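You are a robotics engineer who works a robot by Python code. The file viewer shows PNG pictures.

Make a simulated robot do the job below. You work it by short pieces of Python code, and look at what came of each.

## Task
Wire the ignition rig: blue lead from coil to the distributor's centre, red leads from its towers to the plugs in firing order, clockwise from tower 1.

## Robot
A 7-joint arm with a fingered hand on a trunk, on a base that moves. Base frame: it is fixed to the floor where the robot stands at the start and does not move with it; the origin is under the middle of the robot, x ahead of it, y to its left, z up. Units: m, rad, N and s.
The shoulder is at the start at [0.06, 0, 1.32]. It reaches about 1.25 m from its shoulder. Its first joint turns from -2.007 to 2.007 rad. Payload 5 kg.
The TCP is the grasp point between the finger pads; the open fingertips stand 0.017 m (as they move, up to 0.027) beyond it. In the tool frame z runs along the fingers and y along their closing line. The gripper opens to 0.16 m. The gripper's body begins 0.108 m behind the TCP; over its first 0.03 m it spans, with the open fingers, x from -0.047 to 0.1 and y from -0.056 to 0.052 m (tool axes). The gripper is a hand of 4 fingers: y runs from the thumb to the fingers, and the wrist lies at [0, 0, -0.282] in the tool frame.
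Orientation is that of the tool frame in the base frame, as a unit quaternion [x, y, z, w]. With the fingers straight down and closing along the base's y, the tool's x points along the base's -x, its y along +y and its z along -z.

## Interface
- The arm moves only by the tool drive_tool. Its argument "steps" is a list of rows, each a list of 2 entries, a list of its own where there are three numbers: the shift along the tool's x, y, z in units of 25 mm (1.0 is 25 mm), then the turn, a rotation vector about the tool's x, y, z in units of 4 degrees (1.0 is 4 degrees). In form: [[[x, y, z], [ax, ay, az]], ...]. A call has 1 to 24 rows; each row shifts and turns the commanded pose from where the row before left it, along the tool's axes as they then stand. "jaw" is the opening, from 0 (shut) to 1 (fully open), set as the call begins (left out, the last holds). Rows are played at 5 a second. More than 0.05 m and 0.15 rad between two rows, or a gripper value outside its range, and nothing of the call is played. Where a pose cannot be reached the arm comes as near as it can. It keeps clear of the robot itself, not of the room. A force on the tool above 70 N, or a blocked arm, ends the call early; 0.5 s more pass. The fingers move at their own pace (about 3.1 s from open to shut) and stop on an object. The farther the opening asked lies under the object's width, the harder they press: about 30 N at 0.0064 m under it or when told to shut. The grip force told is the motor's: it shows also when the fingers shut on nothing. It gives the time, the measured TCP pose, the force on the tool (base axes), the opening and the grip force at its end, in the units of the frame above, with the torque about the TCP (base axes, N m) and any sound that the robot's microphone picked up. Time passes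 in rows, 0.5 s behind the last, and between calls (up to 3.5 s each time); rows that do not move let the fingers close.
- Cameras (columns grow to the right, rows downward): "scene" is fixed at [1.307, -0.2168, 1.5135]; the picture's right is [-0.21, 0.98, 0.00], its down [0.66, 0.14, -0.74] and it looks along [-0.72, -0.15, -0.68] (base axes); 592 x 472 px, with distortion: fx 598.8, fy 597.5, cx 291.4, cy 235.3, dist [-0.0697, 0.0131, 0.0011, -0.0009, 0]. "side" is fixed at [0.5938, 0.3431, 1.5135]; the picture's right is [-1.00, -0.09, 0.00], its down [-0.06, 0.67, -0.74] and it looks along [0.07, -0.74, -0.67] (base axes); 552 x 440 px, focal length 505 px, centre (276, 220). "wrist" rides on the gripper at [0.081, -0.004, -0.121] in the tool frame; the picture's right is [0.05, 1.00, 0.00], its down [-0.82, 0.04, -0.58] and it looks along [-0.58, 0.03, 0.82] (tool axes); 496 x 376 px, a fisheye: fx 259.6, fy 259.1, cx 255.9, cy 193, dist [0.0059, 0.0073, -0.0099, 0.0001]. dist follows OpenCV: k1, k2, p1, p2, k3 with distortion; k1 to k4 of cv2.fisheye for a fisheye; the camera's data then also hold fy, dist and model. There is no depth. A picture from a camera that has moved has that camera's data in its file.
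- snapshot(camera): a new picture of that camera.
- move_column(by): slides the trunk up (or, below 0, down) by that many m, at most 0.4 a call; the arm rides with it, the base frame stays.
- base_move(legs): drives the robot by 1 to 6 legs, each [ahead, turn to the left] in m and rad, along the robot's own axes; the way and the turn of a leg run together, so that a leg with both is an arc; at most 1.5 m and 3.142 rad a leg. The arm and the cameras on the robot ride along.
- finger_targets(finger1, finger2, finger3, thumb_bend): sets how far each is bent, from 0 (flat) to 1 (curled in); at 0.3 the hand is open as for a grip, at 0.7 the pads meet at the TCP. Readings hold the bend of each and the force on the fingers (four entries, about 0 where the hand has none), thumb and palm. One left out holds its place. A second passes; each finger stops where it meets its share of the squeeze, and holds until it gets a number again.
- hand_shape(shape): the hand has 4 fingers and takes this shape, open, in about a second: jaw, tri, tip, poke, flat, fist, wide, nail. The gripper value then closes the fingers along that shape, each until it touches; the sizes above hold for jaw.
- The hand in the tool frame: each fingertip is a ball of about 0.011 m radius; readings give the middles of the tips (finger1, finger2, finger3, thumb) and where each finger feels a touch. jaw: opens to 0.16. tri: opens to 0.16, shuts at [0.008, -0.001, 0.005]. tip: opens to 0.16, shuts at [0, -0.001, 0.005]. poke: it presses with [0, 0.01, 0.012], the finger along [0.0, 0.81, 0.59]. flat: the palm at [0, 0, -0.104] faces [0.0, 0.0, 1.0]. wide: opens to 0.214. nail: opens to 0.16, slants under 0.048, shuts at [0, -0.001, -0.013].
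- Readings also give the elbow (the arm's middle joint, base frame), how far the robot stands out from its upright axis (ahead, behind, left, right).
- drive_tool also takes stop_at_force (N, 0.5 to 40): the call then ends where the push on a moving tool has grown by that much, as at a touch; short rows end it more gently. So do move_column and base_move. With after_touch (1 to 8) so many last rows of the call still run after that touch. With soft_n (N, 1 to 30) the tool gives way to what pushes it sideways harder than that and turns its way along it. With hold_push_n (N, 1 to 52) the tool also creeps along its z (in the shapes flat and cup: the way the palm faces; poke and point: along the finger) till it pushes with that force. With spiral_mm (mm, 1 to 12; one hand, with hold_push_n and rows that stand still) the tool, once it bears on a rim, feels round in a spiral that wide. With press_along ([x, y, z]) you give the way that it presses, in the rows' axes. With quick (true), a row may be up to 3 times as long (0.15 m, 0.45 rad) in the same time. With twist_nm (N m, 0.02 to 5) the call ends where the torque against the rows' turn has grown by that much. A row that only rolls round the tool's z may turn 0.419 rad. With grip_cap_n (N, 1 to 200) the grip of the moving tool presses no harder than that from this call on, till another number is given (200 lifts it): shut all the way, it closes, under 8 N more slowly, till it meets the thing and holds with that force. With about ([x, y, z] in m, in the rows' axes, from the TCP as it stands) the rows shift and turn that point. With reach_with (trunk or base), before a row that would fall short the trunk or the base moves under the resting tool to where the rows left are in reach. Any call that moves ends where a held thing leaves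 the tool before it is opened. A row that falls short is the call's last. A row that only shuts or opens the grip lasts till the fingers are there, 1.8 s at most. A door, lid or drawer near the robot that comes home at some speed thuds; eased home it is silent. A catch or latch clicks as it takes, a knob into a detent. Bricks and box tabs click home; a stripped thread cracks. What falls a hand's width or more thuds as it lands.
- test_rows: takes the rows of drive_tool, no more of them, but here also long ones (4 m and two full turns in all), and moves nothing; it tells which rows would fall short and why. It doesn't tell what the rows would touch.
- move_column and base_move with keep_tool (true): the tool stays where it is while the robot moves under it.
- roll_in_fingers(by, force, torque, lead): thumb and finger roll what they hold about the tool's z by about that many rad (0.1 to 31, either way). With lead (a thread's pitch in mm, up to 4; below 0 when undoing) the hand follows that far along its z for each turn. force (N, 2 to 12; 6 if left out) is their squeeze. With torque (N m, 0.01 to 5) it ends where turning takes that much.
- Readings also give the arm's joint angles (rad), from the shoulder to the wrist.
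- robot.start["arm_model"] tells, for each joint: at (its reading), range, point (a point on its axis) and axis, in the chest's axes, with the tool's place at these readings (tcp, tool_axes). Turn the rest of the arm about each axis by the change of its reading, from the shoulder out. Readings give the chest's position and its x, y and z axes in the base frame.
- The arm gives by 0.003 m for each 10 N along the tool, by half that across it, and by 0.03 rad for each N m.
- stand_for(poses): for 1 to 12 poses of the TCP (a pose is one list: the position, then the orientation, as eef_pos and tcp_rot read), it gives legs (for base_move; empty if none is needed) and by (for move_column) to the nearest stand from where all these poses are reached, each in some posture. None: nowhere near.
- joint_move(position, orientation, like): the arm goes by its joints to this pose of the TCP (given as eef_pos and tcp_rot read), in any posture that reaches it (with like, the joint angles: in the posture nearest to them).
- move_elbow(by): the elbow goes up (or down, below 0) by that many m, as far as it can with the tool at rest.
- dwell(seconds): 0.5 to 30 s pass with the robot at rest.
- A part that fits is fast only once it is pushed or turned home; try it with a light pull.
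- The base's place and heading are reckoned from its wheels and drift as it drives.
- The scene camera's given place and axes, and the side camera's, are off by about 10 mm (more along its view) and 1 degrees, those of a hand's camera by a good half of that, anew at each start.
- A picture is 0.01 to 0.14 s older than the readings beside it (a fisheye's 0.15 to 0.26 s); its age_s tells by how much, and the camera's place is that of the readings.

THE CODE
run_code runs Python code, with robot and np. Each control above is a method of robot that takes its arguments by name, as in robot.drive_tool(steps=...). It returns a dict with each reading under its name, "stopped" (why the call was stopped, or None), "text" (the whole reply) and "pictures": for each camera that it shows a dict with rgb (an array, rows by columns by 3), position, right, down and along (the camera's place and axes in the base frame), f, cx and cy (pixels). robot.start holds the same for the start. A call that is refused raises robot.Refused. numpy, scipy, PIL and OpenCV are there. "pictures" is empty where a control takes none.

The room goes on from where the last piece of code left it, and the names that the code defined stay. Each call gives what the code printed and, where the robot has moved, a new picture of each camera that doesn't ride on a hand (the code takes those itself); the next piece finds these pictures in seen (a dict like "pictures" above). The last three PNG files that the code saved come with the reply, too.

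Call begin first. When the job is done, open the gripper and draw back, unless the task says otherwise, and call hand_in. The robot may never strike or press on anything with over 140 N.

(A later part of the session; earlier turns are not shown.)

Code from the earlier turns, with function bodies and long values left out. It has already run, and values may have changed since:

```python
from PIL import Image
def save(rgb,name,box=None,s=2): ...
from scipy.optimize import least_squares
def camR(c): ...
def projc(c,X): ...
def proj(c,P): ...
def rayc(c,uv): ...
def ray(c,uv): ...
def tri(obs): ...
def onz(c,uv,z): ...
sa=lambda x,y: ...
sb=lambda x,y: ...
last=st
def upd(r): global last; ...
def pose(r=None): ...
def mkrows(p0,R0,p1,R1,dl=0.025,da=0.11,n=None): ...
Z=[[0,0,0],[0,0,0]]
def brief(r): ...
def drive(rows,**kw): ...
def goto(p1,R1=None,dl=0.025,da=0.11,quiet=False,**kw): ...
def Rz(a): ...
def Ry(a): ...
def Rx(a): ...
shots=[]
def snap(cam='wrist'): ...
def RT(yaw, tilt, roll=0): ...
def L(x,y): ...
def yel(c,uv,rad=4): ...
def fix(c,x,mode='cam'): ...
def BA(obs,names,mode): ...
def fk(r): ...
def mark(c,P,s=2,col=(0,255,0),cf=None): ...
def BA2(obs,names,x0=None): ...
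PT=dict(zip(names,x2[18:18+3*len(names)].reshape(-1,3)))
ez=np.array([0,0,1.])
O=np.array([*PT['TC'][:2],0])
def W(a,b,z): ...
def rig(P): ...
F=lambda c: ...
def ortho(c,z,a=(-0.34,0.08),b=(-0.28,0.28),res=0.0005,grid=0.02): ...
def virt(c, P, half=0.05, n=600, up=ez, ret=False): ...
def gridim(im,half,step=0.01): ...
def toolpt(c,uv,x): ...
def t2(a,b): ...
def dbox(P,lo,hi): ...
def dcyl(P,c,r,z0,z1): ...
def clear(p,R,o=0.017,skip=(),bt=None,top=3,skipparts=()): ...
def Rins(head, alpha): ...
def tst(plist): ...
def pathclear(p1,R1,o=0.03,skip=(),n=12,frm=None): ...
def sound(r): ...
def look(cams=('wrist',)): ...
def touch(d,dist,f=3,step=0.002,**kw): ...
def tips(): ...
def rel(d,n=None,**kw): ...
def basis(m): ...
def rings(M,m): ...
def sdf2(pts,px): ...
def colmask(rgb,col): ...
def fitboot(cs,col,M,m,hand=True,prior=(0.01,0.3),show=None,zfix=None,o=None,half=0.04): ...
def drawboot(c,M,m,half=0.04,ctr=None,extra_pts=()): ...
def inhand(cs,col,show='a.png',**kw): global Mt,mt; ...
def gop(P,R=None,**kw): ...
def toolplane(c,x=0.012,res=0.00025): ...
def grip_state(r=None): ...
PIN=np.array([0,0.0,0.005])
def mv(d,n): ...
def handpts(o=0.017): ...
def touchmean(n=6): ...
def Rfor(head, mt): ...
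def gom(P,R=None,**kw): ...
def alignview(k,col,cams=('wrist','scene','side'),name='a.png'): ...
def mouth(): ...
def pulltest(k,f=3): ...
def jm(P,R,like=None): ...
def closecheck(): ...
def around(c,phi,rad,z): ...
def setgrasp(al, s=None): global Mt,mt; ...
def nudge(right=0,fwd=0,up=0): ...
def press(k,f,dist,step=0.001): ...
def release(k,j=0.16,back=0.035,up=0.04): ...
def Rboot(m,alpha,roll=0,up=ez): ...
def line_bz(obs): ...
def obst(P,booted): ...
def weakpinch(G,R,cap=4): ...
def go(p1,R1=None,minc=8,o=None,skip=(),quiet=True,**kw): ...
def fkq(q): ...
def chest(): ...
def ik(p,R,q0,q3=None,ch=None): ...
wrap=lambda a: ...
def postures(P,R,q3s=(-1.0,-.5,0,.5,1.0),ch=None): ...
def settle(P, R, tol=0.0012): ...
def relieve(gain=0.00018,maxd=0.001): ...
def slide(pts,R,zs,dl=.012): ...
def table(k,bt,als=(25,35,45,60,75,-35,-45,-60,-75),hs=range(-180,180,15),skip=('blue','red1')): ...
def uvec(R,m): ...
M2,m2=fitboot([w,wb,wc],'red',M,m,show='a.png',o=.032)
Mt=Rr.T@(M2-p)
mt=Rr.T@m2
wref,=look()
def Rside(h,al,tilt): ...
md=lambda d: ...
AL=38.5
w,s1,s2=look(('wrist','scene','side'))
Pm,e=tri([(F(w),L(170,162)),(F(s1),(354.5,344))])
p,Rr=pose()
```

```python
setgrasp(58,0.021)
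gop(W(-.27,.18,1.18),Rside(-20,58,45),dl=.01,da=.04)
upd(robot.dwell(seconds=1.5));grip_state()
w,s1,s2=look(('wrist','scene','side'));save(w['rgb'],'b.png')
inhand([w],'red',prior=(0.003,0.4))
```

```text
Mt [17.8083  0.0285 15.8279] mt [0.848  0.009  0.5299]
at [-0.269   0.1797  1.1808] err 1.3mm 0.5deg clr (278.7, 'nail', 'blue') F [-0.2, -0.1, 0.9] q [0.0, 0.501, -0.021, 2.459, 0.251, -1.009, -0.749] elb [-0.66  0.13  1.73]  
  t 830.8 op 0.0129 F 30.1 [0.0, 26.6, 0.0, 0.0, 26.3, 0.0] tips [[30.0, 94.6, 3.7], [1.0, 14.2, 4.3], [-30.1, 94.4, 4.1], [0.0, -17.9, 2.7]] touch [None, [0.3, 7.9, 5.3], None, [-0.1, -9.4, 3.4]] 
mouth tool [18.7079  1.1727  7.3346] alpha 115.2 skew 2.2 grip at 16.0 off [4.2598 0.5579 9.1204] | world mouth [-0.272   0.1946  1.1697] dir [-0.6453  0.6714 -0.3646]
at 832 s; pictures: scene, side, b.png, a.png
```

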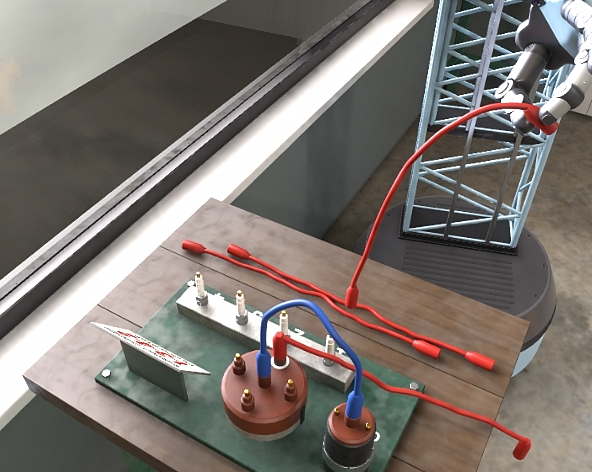

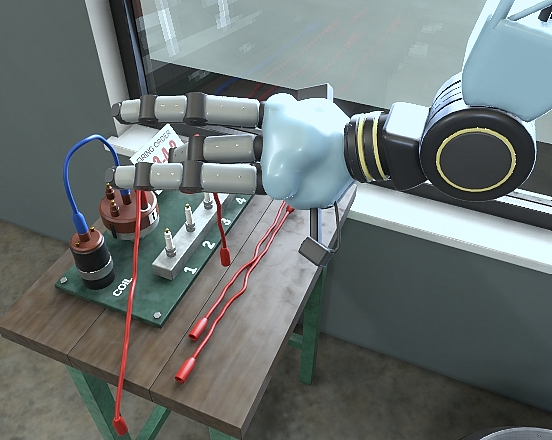

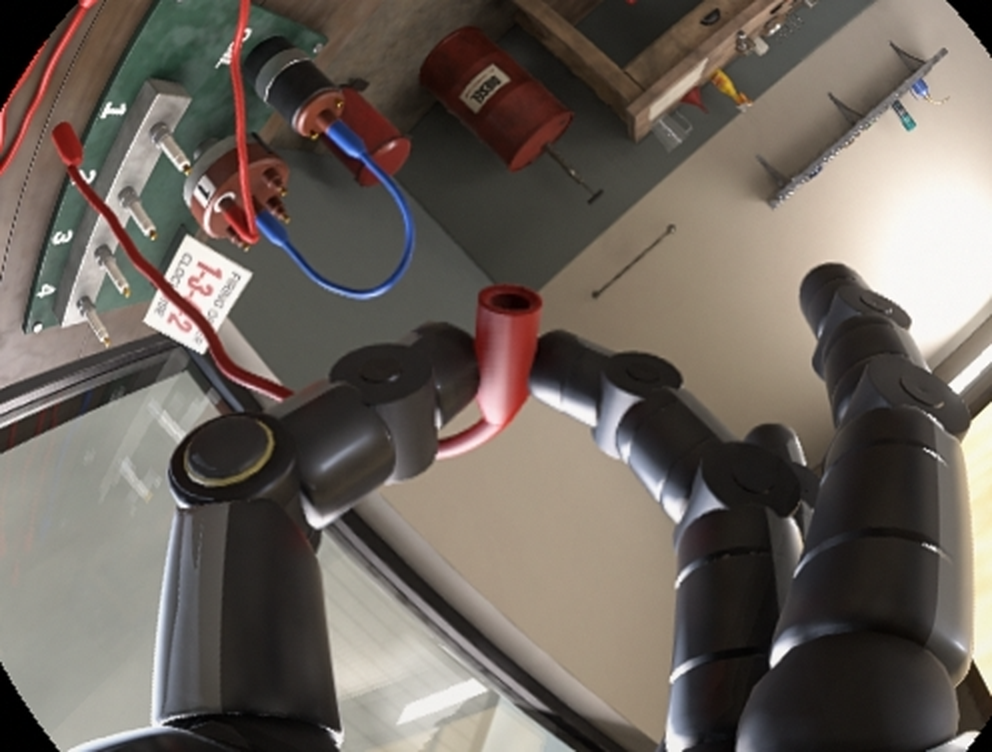

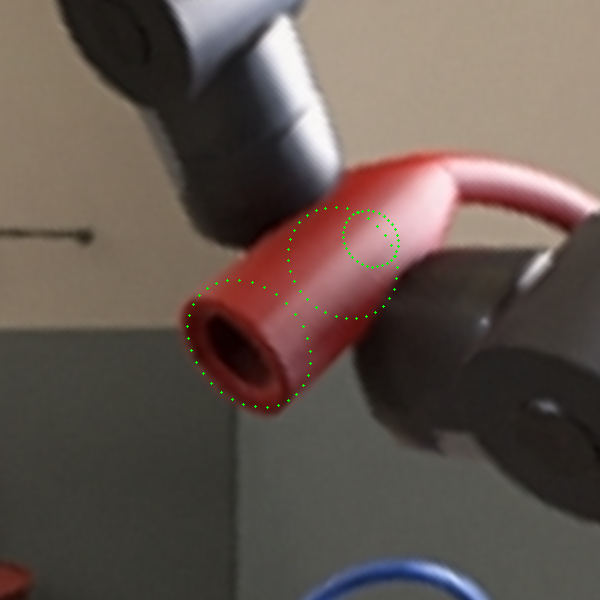

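```python
gop(W(-.32,.08,1.19),Rins(-90,10),dl=.02,da=.09)
gop(W(-.31,-.27,1.18),Rins(-90,10),dl=.02)
grip_state()
w,s1,s2=look(('wrist','scene','side'));save(w['rgb'],'b.png')
```

```text
at [-0.3206  0.0794  1.1887] err 1.6mm 0.6deg clr (223.0, 'i1', 'blue') F [0.3, -0.1, 0.2] q [0.536, 0.452, 0.447, 1.906, 2.69, -0.911, -2.658] elb [-0.67  0.01  1.75]  
at [-0.308  -0.2695  1.181 ] err 2.3mm 0.3deg clr (215.5, 'i1', 'blue') F [0.3, -0.2, -0.1] q [1.384, 0.728, 0.948, 1.749, 2.26, -1.058, -2.913] elb [-0.72 -0.24  1.68]  
  t 843.4 op 0.0128 F 30.3 [0.1, 26.1, 0.1, 0.1, 26.0, 0.0] tips [[30.0, 94.6, 3.7], [1.0, 14.2, 4.3], [-30.1, 94.4, 4.1], [0.0, -17.9, 2.7]] touch [None, [0.1, 8.8, 5.1], None, [0.8, -8.9, 4.3]]
at 844 s; pictures: scene, side, b.png
```

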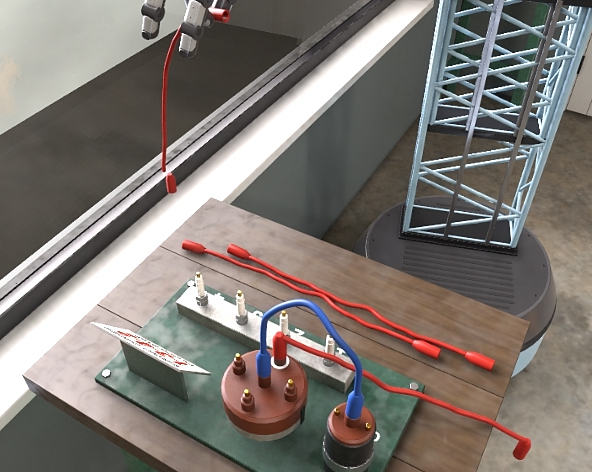

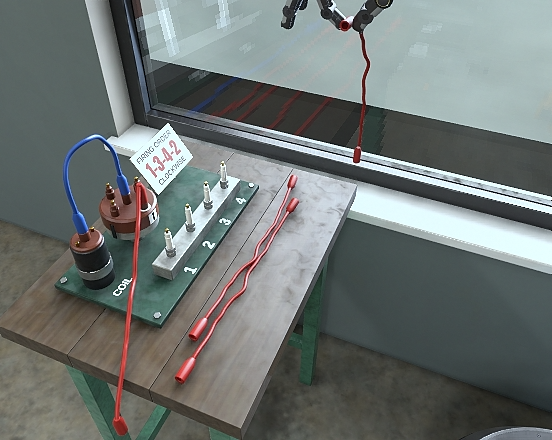

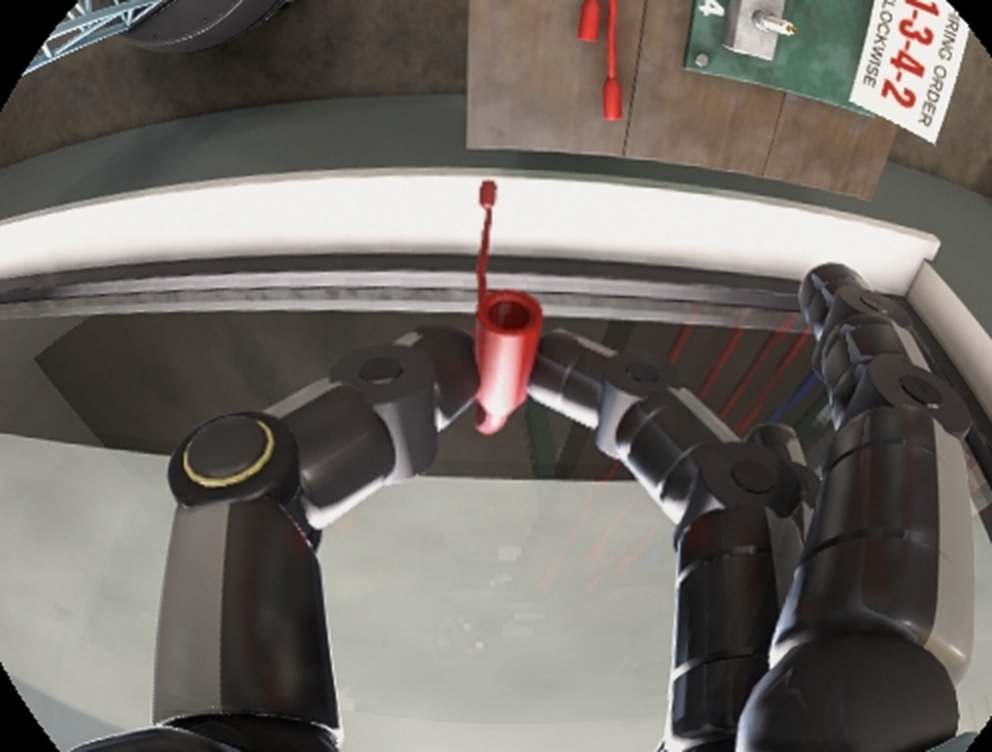

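```python
Pm,e=tri([(F(s1),(173,192)),(F(s2),(357,162))]);print('free mouth',rig(Pm),e)
R=Rins(-90,10)
t=tst([(W(-.285,-.27,1.06),R),(W(-.29,-.16,1.05),R),(W(-.295,-.06,.95),R),(W(-.295,-.015,.83),Rins(-90,0))])
gop(W(-.285,-.27,1.16),R,dl=.01)
gop(W(-.285,-.265,1.06),R,dl=.012)
gop(W(-.288,-.16,1.04),R,dl=.012)
w,s1,s2=look(('wrist','scene','side'));save(w['rgb'],'b.png')
```

```text
free mouth [-0.327  -0.4093  0.8033] [1.8, 1.5]
every row is in reach

at [-0.2859 -0.269   1.1597] err 1.4mm 0.2deg clr (239.6, 'i3', 'wall') F [1.0, 0.2, -0.9] q [1.333, 0.784, 0.918, 1.698, 2.227, -1.063, -2.894] elb [-0.7  -0.25  1.65]  
at [-0.2859 -0.2659  1.0622] err 2.5mm 0.2deg clr (172.2, 'i1', 'P4') F [0.6, 0.9, -0.6] q [1.279, 0.894, 0.834, 1.735, 2.103, -0.951, -2.786] elb [-0.66 -0.27  1.61]  
at [-0.2885 -0.1592  1.0404] err 1.0mm 0.6deg clr (147.3, 'i1', 'P3') F [0.6, 1.2, 0.1] q [1.148, 0.885, 0.824, 1.829, 2.08, -0.929, -2.585] elb [-0.63 -0.23  1.61]
at 855 s; pictures: scene, side, b.png
```

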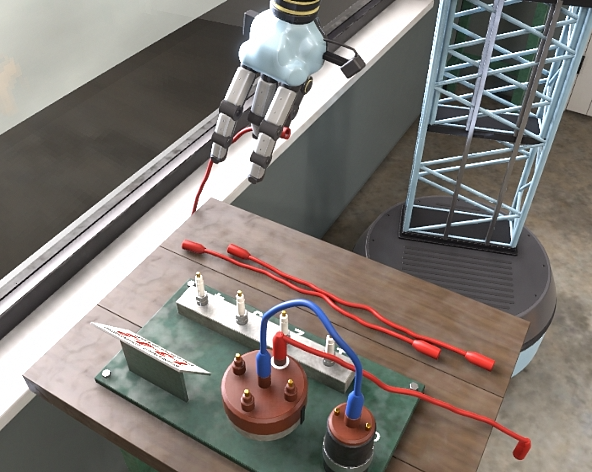

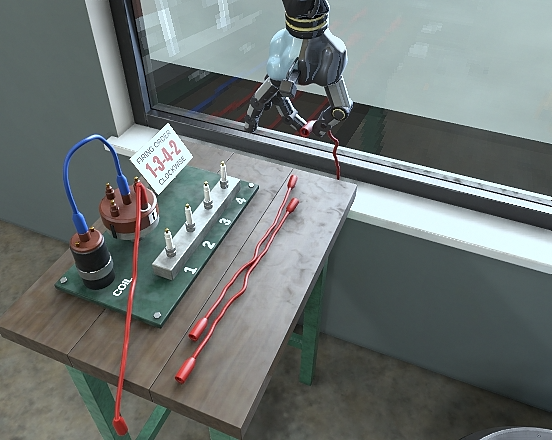

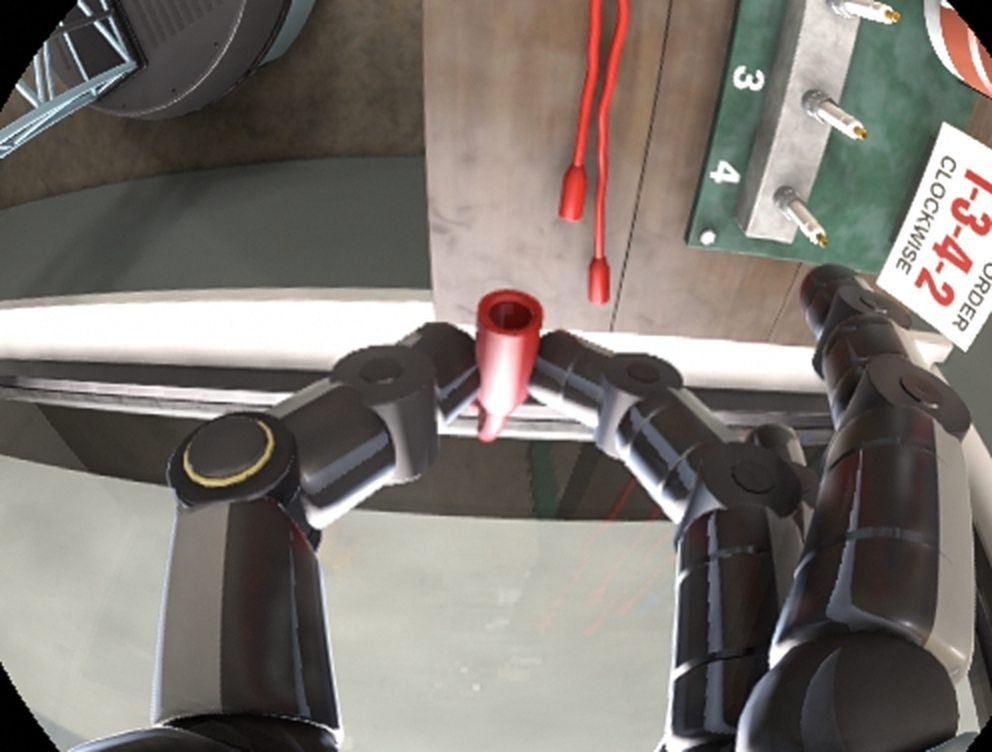

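```python
gop(W(-.293,-.075,.945),R,dl=.012)
gop(W(-.297,-.03,.86),Rins(-90,5),dl=.012)
gop(W(-.298,-.02,.822),Rins(-90,0),dl=.008,minc=3,stop_at_force=4)
w,s1,s2=look(('wrist','scene','side'));save(w['rgb'],'b.png');save(s1['rgb'],'a.png',box=(130,150,400,330),s=4)
```

```text
at [-0.2926 -0.0758  0.9449] err 0.9mm 0.1deg clr (72.1, 'i1', 'P2') F [0.6, 0.1, -1.1] q [0.969, 0.986, 0.717, 1.873, 1.941, -0.82, -2.323] elb [-0.56 -0.2   1.56]  
at [-0.2966 -0.0296  0.8599] err 0.5mm 0.4deg clr (45.9, 'nail', 'table') F [-0.2, -0.1, 0.5] q [0.911, 1.124, 0.67, 1.845, 1.852, -0.716, -2.224] elb [-0.52 -0.19  1.5 ]  
at [-0.2975 -0.0201  0.8214] err 0.8mm 0.3deg clr (8.5, 'nail', 'table') F [-0.4, 0.7, -0.9] q [0.942, 1.199, 0.675, 1.808, 1.881, -0.654, -2.299] elb [-0.52 -0.21  1.47]
at 864 s; pictures: scene, side, b.png, a.png
```

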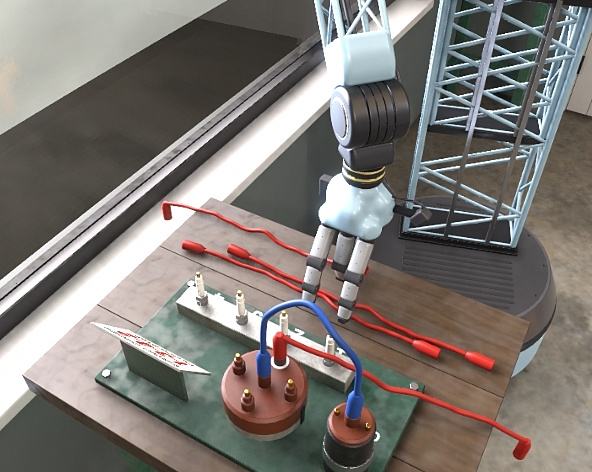

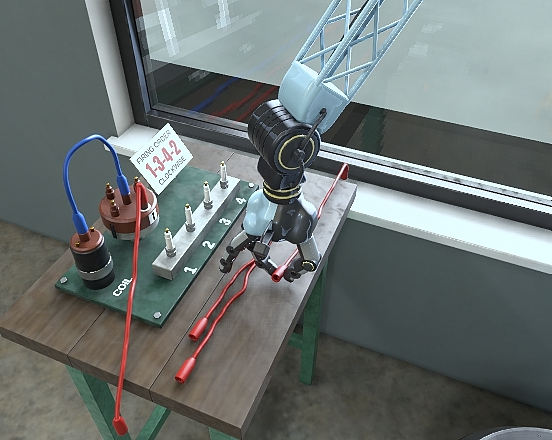

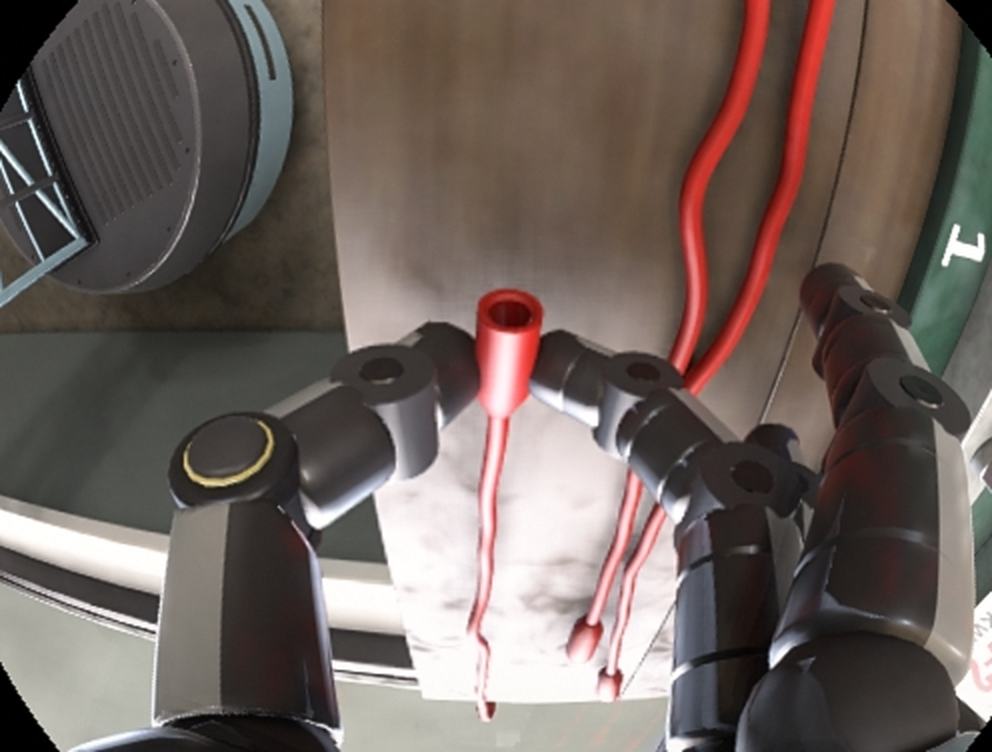

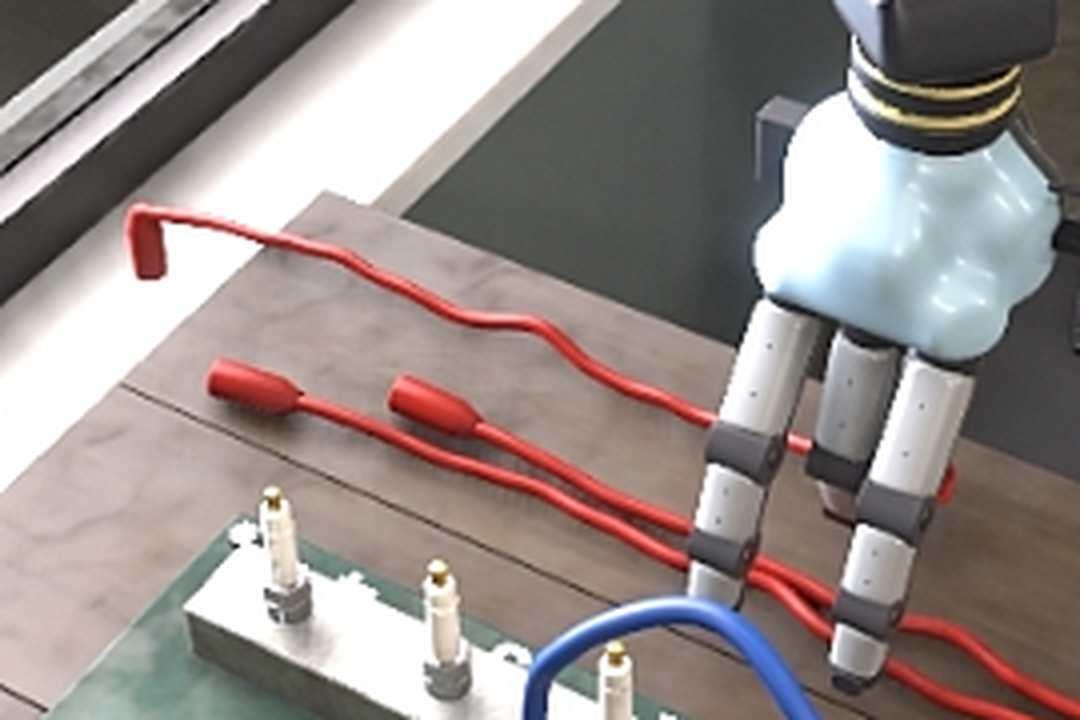

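```python
touch(-ez,0.008,2.5,0.0015)
drive([Z]*3,jaw=0.2);drive([Z]*2)
gop(W(-.298,-.02,.90),minc=-3,dl=.015)
gop(W(-.33,-.05,1.05))
P=W(-.36,-.15,1.0);R=Rins(-40,15)
postures(P,R,q3s=(-.5,0,.3))
for P_,R_ in ((W(-.31,-.40,.77),Rins(-90,15)),(W(-.37,-.39,.83),Rins(-10,25)),(PT['P4']+.006*ez,Rins(15,15))):
    print('-');postures(P_,R_,q3s=(-.5,0,.3))
```

```text
touch: moved 8.1 pin [-0.2977 -0.0192  0.813 ] F [-1.0, 0.4, 1.2] ff [0.0, 26.6, 0.1, 0.0, 26.6, 0.0] op 0.0131 | None {'touch': [None, [0.0002, 0.0084, 0.0049], None, [0.0001, -0.0074, 0.0036]]}
at [-0.2973 -0.0204  0.8994] err 1.0mm 0.1deg clr (-0.2, 'nail', 'table') F [-0.2, -0.4, -0.7] q [1.004, 1.089, 0.77, 1.869, 1.969, -0.73, -2.351] elb [-0.55 -0.22  1.52]  
at [-0.3296 -0.0509  1.0507] err 1.2mm 0.2deg clr (58.0, 'i3', 'P2') F [0.0, 0.4, 0.0] q [1.206, 0.871, 0.97, 1.981, 2.161, -0.857, -2.505] elb [-0.65 -0.24  1.62]  
   [ 0.18  0.7  -0.5   2.17  1.1   0.22 -2.16] flip [-2.04 -0.22  0.98] elbow [-0.57  0.07  1.68]
   [ 0.6   0.63  0.    2.17 -0.78  0.15 -0.39] flip [ 2.36 -0.15  2.75] elbow [-0.61 -0.05  1.7 ]
   [ 0.85  0.65  0.3   2.17 -1.25  0.29  0.01] flip [ 1.89 -0.29 -3.13] elbow [-0.63 -0.12  1.69]
-
   [ 0.52  1.31 -0.5   1.49  0.69  0.37 -0.97] flip [-2.45 -0.37  2.17] elbow [-0.44 -0.07  1.41]
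   [ 0.86  1.22  0.    1.49 -0.67  0.36  0.07] flip [ 2.47 -0.36 -3.07] elbow [-0.51 -0.21  1.45]
   [ 1.07  1.25  0.3   1.49 -1.16  0.54  0.38] flip [ 1.98 -0.54 -2.77] elbow [-0.56 -0.28  1.44]
-
   [ 0.67  1.14 -0.5   1.87  2.    0.64  2.46] flip [-1.14 -0.64 -0.68] elbow [-0.49 -0.14  1.49]
   [1.08 1.05 0.   1.87 2.11 0.28 2.04] flip [-1.03 -0.28 -1.11] elbow [-0.59 -0.27  1.53]
   [1.33 1.08 0.3  1.87 2.94 0.12 1.04] flip [-0.2  -0.12 -2.11] elbow [-0.67 -0.34  1.52]
-
   [ 0.32  1.15 -0.5   1.39  1.04  0.67 -2.85] flip [-2.1  -0.67  0.29] elbow [-0.45  0.02  1.49]
   [ 0.62  1.08  0.    1.39  0.31  0.47 -2.41] flip [-2.83 -0.47  0.73] elbow [-0.48 -0.1   1.52]
   [ 0.81  1.1   0.3   1.39 -0.25  0.46 -2.01] flip [ 2.89 -0.46  1.13] elbow [-0.51 -0.16  1.51]
at 871 s; pictures: scene, side
```

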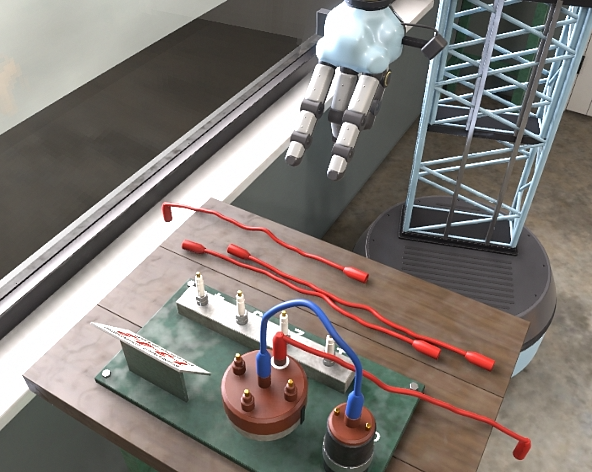

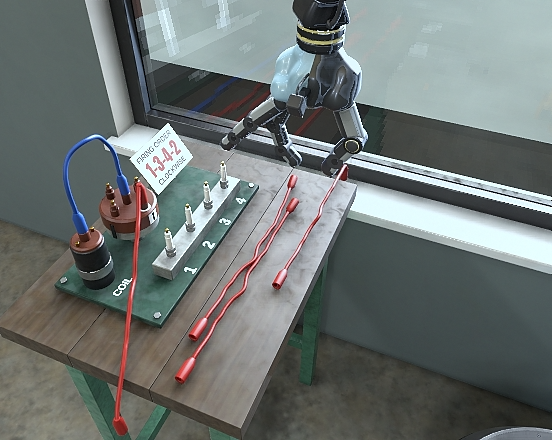

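```python
P=W(-.36,-.12,1.06);R=Rins(-60,0)
s=ik(P-R@PIN,R,[.5,.7,0,2.0,-.2,.5,-.5],-.1);print(s)
jm(P,R,like=s[0].tolist())
gop(W(-.37,-.33,.90),Rins(-25,10))
gop(W(-.37,-.375,.835),Rins(-20,15))
wa,=look();save(wa['rgb'],'b.png')
gop(W(-.33,-.385,.86),Rins(-85,15))
wb,s1=look(('wrist','scene'));save(wb['rgb'],'c.png')
```

```text
(array([ 0.5191,  0.5704, -0.1   ,  2.0174,  0.1022,  0.5582, -0.8995]), array([-0.6227, -0.0211,  1.715 ]))
jm at [-0.3607 -0.1199  1.06  ] q [0.518, 0.569, -0.103, 2.018, 0.112, 0.56, -0.908] elbow [0.3197, -0.1552, 1.7147]  
at [-0.3683 -0.3296  0.9008] err 1.9mm 0.4deg clr (85.0, 'i1', 'table') F [-1.0, 1.3, 0.1] q [0.995, 0.89, 0.089, 1.888, -0.199, 0.194, -1.578] elb [-0.6  -0.21  1.6 ]  
at [-0.3715 -0.3763  0.8354] err 2.0mm 0.4deg clr (20.9, 'i1', 'table') F [-0.3, -0.5, -0.2] q [1.1, 1.028, 0.124, 1.824, -0.286, 0.052, -1.667] elb [-0.6  -0.27  1.54]  
at [-0.3288 -0.3839  0.8592] err 1.7mm 0.6deg clr (19.6, 'i1', 'table') F [-0.1, 0.3, 0.4] q [0.602, 1.073, -0.358, 1.67, 0.333, 0.302, -0.845] elb [-0.49 -0.1   1.52]
at 884 s; pictures: scene, side, b.png, c.png
```

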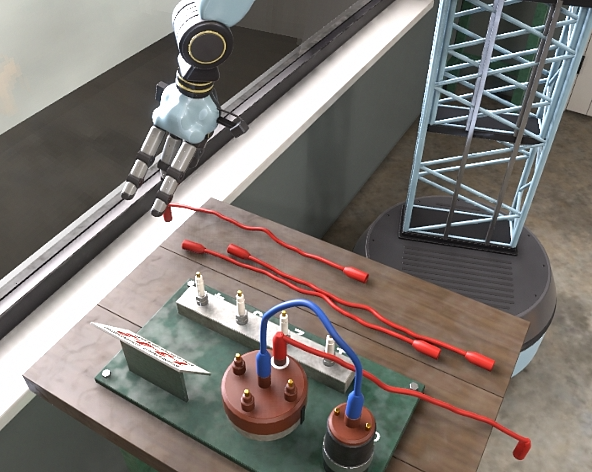

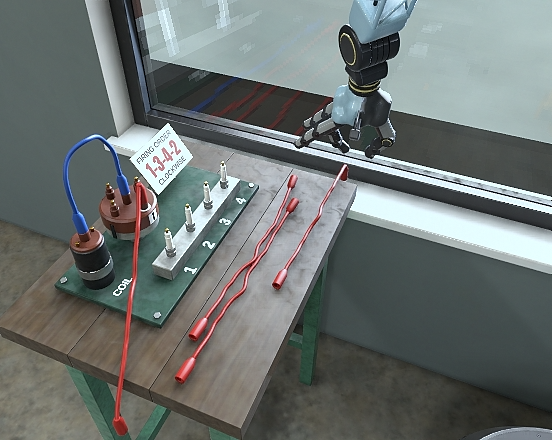

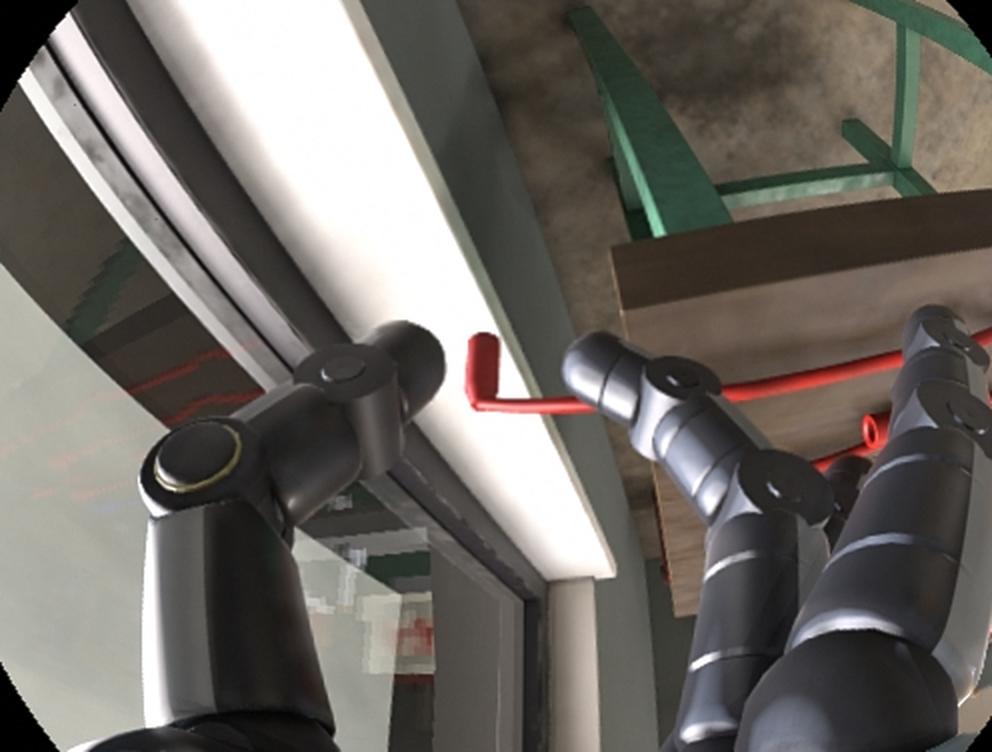

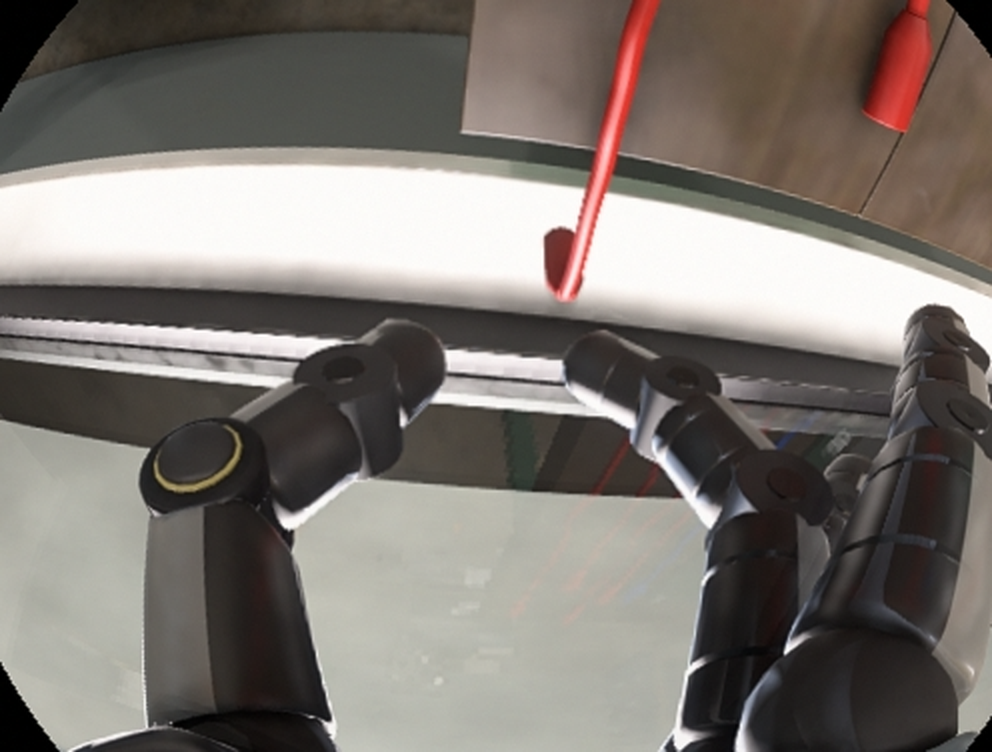

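```python
def dangle_fit(obs):
    Pn,e=tri([(F(c),L(*uv)) for c,uv in obs]);print('neck',rig(Pn),e)
    M,m=fitboot([c for c,_ in obs],'red',Pn-.039*ez,-ez,prior=(.01,.05),o=max(last['opening'],.02));print('mouth',rig(M),rig(O+m));return M,m
def dangle_approach(M,m,R,views,s=.019,minc=6):
    G=M-s*m
    gop(G+.05*ez,R,dl=.015,minc=minc);w1,=look()
    M,m=fitboot(views+[w1],'red',M,m,prior=(.01,.05));G=M-s*m;print('mouth',rig(M),rig(O+m))
    gop(G+.02*ez,R,dl=.012,minc=minc);gop(G,R,dl=.007,stop_at_force=5,minc=minc)
    wc=settle(G,R)
    M2,m2=fitboot(views[:1]+[w1,wc],'red',M,m,prior=(.01,.05),show='a.png');print('mouth',rig(M2),rig(O+m2))
    p,Rr=pose();print('boot grip pt in tool',(Rr.T@(M2-s*m2-p)*1000).round(1))
    global Mt,mt
    Mt=Rr.T@(M2-p);mt=Rr.T@m2
    save(wc['rgb'],'b.png');return M2,m2
M,m=dangle_fit([(wa,(483,404)),(wb,(566,293))])
R=Rins(-95,18);print(clear(M-.019*m-R@PIN,R,.032))
M,m=dangle_approach(M,m,R,[wa,wb])
```

```text
neck [-0.2994 -0.4113  0.7895] [0.2, 0.2]
mouth [-0.2956 -0.4157  0.7486] [ 0.1157 -0.1345 -0.9841]
[(22.9, 'i1', 'table'), (38.1, 't', 'table'), (44.6, 'cam', 'table')]
at [-0.2961 -0.4147  0.817 ] err 2.3mm 0.2deg clr (31.4, 'i1', 'table') F [-0.8, 0.1, 0.7] q [0.529, 1.236, -0.476, 1.484, 0.394, 0.396, -0.637] elb [-0.45 -0.08  1.44]  
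mouth [-0.2974 -0.4156  0.749 ] [ 0.0178 -0.1153 -0.9932]
at [-0.3001 -0.4141  0.7893] err 2.9mm 0.2deg clr (32.6, 'i1', 'table') F [-0.2, -0.3, -0.3] q [0.538, 1.279, -0.464, 1.461, 0.396, 0.374, -0.628] elb [-0.45 -0.08  1.42]  
at [-0.2985 -0.4135  0.767 ] err 1.2mm 0.5deg clr (23.3, 'i1', 'table') F [0.0, -0.5, 0.8] q [0.532, 1.325, -0.469, 1.424, 0.398, 0.377, -0.602] elb [-0.44 -0.08  1.4 ]  
  settle err [-0.1 -1.5  1.1]
mouth [-0.3006 -0.4162  0.7489] [-0.0798 -0.1637 -0.9833]
boot grip pt in tool [ 0.7 -2.4  7. ]
at 890 s; pictures: scene, side, a.png, b.png
```

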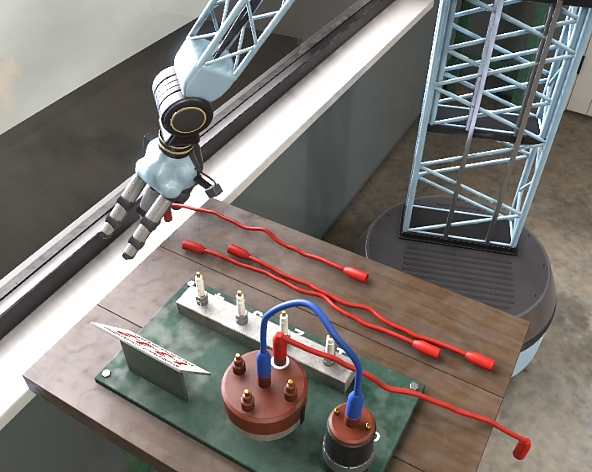

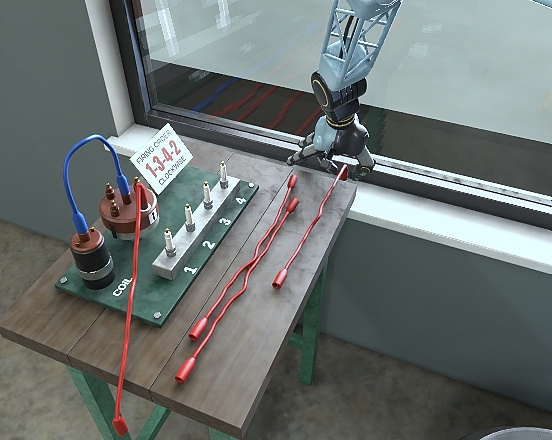

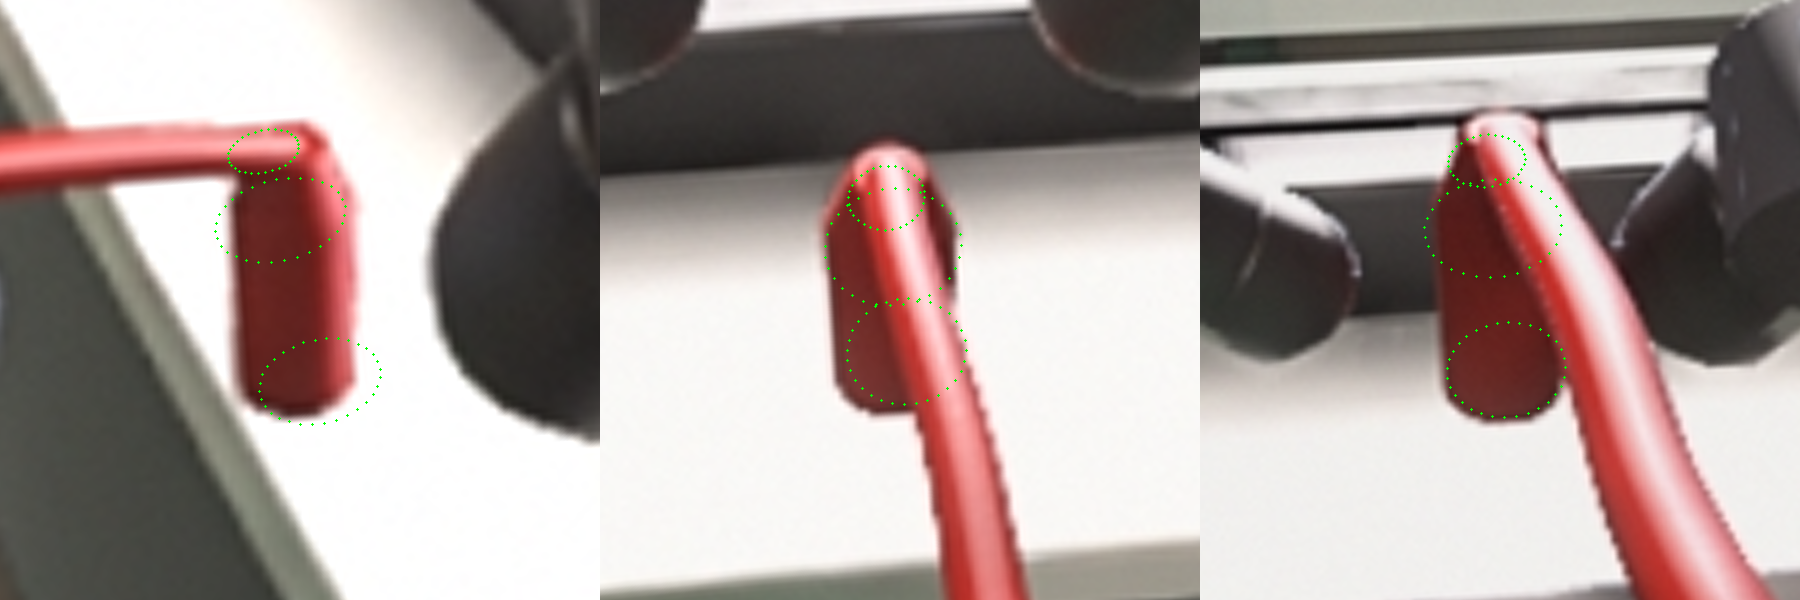

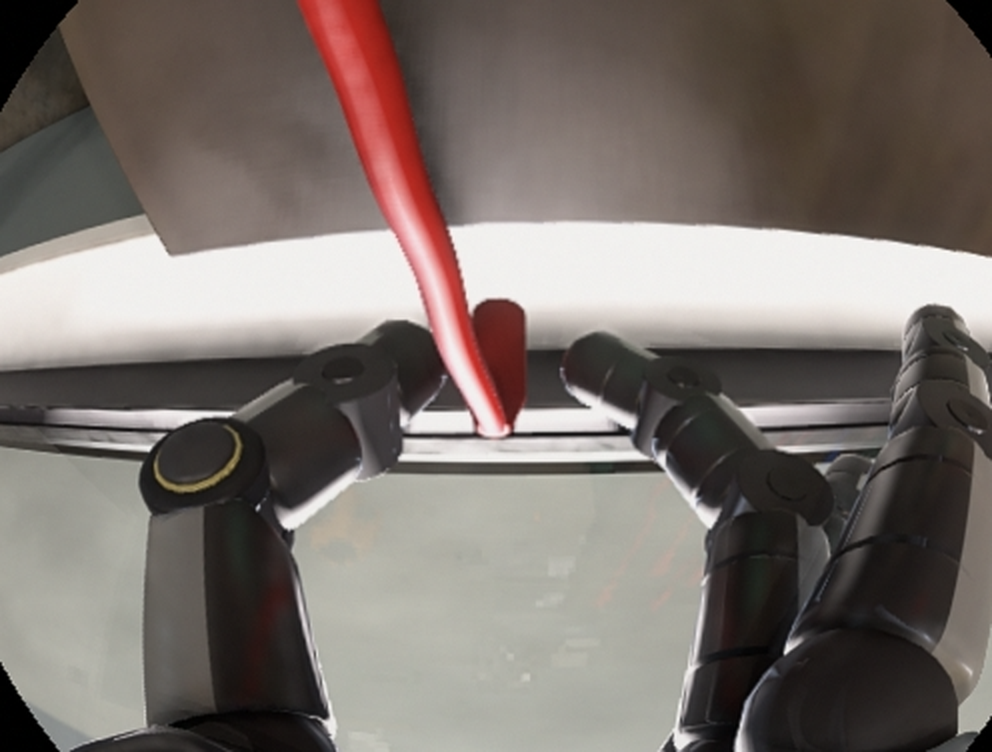

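```python
w1,wc=shots[-3],shots[-1]
print([ (c['name'],rig(c['tp']).round(3)) for c in shots[-5:]])
wr=[c for c in shots[-4:] if c['name']=='wrist']
M,m=fitboot([wa,wr[-2],wr[-1]],'red',W(-.2995,-.413,.749),-ez,prior=(.01,.002),show='a.png');print(rig(M),rig(O+m))
R=Rins(-80,18);G=M-.019*m
gop(G,R,dl=.005,da=.05,stop_at_force=5)
wc=settle(G,R)
M2,m2=fitboot([wa,wc],'red',M,-ez,prior=(.01,.002),show='b.png');print(rig(M2))
p,Rr=pose();print('boot grip pt in tool',(Rr.T@(M2-.019*m2-p)*1000).round(1));Mt=Rr.T@(M2-p);mt=Rr.T@m2
```

```text
[('wrist', array([-0.329, -0.383,  0.864])), ('scene', array([-0.329, -0.383,  0.864])), ('wrist', array([-0.296, -0.413,  0.822])), ('wrist', array([-0.298, -0.412,  0.772])), ('wrist', array([-0.297, -0.412,  0.774]))]
[-0.3021 -0.4188  0.7465] [-0.1328 -0.2583 -0.9569]
Traceback (most recent call last):
  File "code116", line 7, in <module>
    gop(G,R,dl=.005,da=.05,stop_at_force=5)
    ~~~^^^^^^^^^^^^^^^^^^^^^^^^^^^^^^^^^^^^
  File "code23", line 5, in gop
    return go(P-R@PIN,R,**kw)
  File "code63", line 7, in go
    if pc[0]<minc: raise Exception(f'path too close {pc}')
                   ^^^^^^^^^^^^^^^^^^^^^^^^^^^^^^^^^^^^^^^
Exception: path too close (2.3, 'i1', 'table', np.float64(1.0))
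at 890 s; pictures: a.png
```

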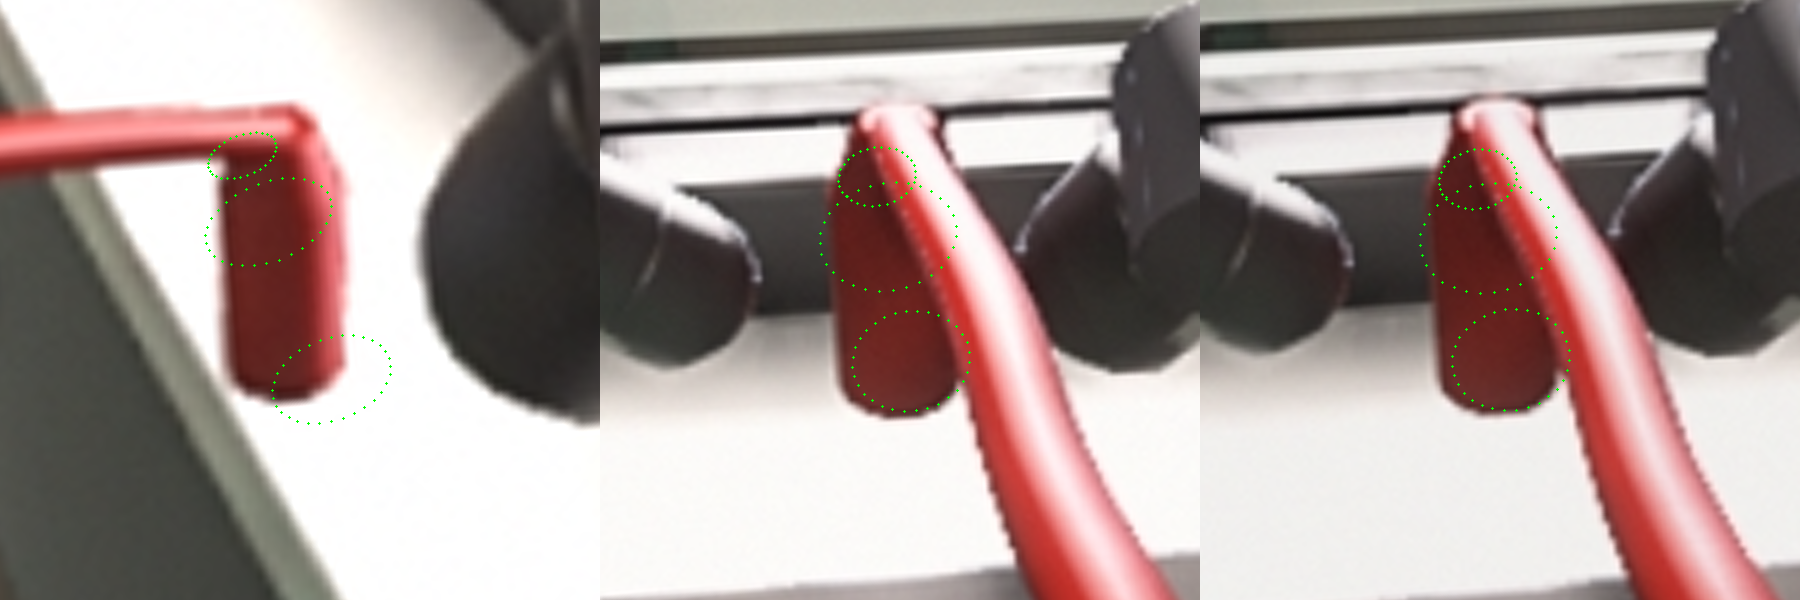

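```python
def redmask(rgb):
    f=rgb.astype(float);d=f[...,0]-(f[...,1]+f[...,2])/2
    return np.clip((d/(f[...,0]+25)-0.10)/0.18,0,1)
def fitplumb(cs,M,show='a.png',m=-ez):
    M=np.array(M,float);cfs=[F(c) for c in cs];als=[redmask(c['rgb']) for c in cs]
    for band in (6,4,2.5):
        data=[]
        for c,cf,al in zip(cs,cfs,als):
            pr=proj(cf,np.vstack(rings(M,m)));lo=np.maximum(np.floor(pr.min(0)-8),0).astype(int);hi=np.minimum(np.ceil(pr.max(0)+8),np.array(al.shape[::-1])-1).astype(int)
            X,Y=np.meshgrid(np.arange(lo[0],hi[0]+1),np.arange(lo[1],hi[1]+1));px=np.stack([X.ravel(),Y.ravel()],1).astype(float)
            ok=np.abs(sdf2(pr,px))<band;k_=cf['f']/np.linalg.norm(M-cf['position'])
            ok&=np.linalg.norm(px-proj(cf,M-.04*m)[0],axis=1)>.012*k_
            data.append((cf,px[ok],al[px[ok,1].astype(int),px[ok,0].astype(int)]))
        def res(x):
            return np.concatenate([(1/(1+np.exp(np.clip(sdf2(proj(cf,np.vstack(rings(M+x/1000,m))),px)/(.45 if band<5 else 1),-30,30)))-al)/.3 for cf,px,al in data])
        M=M+least_squares(res,np.zeros(3),loss='cauchy',diff_step=None).x/1000
    if show: Image.fromarray(np.hstack([drawboot(c,M,m,.04) for c in cs])).save(show)
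    return M
M=fitplumb([wa,wr[-3],wr[-1]],W(-.2995,-.413,.749));print(rig(M))
p,Rr=pose();print('boot grip pt in tool',(Rr.T@(M+.019*ez-p)*1000).round(1))
for h in (-95,-90,-85,-80): print(h,clear(M+.019*ez-Rins(h,18)@PIN,Rins(h,18),.032,top=1))
```

```text
[-0.299  -0.413   0.7499]
boot grip pt in tool [ 0.3 -2.3  5.7]
-95 [(23.2, 'i1', 'table')]
-90 [(17.0, 'i1', 'table')]
-85 [(9.9, 'i1', 'table')]
-80 [(2.7, 'i1', 'table')]
at 890 s; pictures: a.png
```

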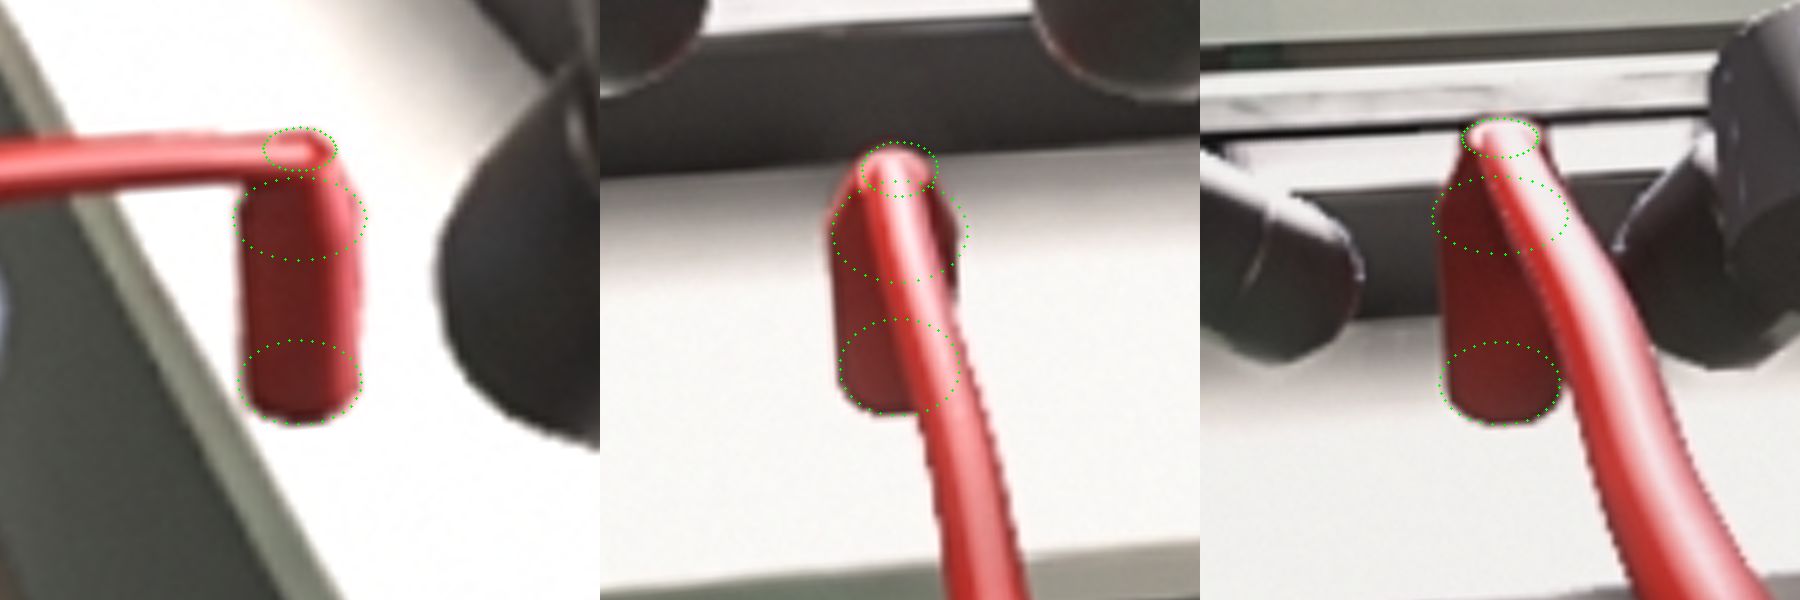

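```python
def centre_and_close(M,s=.019):
    global Mt,mt
    p,Rr=pose();g=Rr.T@(M+s*ez-p);d=g-np.array([0,-.0008,.005])
    if np.linalg.norm(d)>.0008: drive(mkrows(p,Rr,p+Rr@d*.9,Rr,n=2))
    p,Rr=pose();Mt=Rr.T@(M-p);mt=Rr.T@(-ez)
    off=closecheck();return off
off=centre_and_close(M)
drive([Z]*3,jaw=0,grip_cap_n=25);drive([Z]*2);grip_state()
wref,=look();print(Mt,mt);Mt0,mt0=Mt.copy(),mt.copy()
p,Rr=pose();Image.fromarray(drawboot(wref,p+Rr@Mt,Rr@mt,.04)).save('a.png')
```

```text
t 893.4 op 0.0149 F 6.5 [0.0, 4.6, 0.1, 0.0, 4.5, 0.0] tips [[29.5, 96.9, 4.4], [0.0, 16.9, 6.5], [-30.5, 100.4, 2.5], [-0.2, -19.3, 4.3]] touch [None, [1.4, 9.5, 5.5], None, [1.3, -8.7, 3.1]] 
touch mean [[0.7, 9.2, 5.1], [2.1, -9.1, 3.1]] sd 0.25 op 0.0149 ff [0.0, 4.6, 0.0, 0.0, 4.5, 0.0]
boot offset outward (mm) ~ -3.1
  t 898.0 op 0.0148 F 11.6 [0.0, 10.0, 0.0, 0.0, 9.5, 0.1] tips [[30.1, 92.8, 4.8], [-0.3, 17.0, 6.4], [-29.4, 92.8, 4.9], [0.0, -18.8, 2.2]] touch [None, [1.4, 9.5, 5.9], None, [1.7, -7.6, 2.1]] 
[0.0065 0.0001 0.0216] [0.3122 0.0074 0.95  ]
at 899 s; pictures: scene, side, a.png
```

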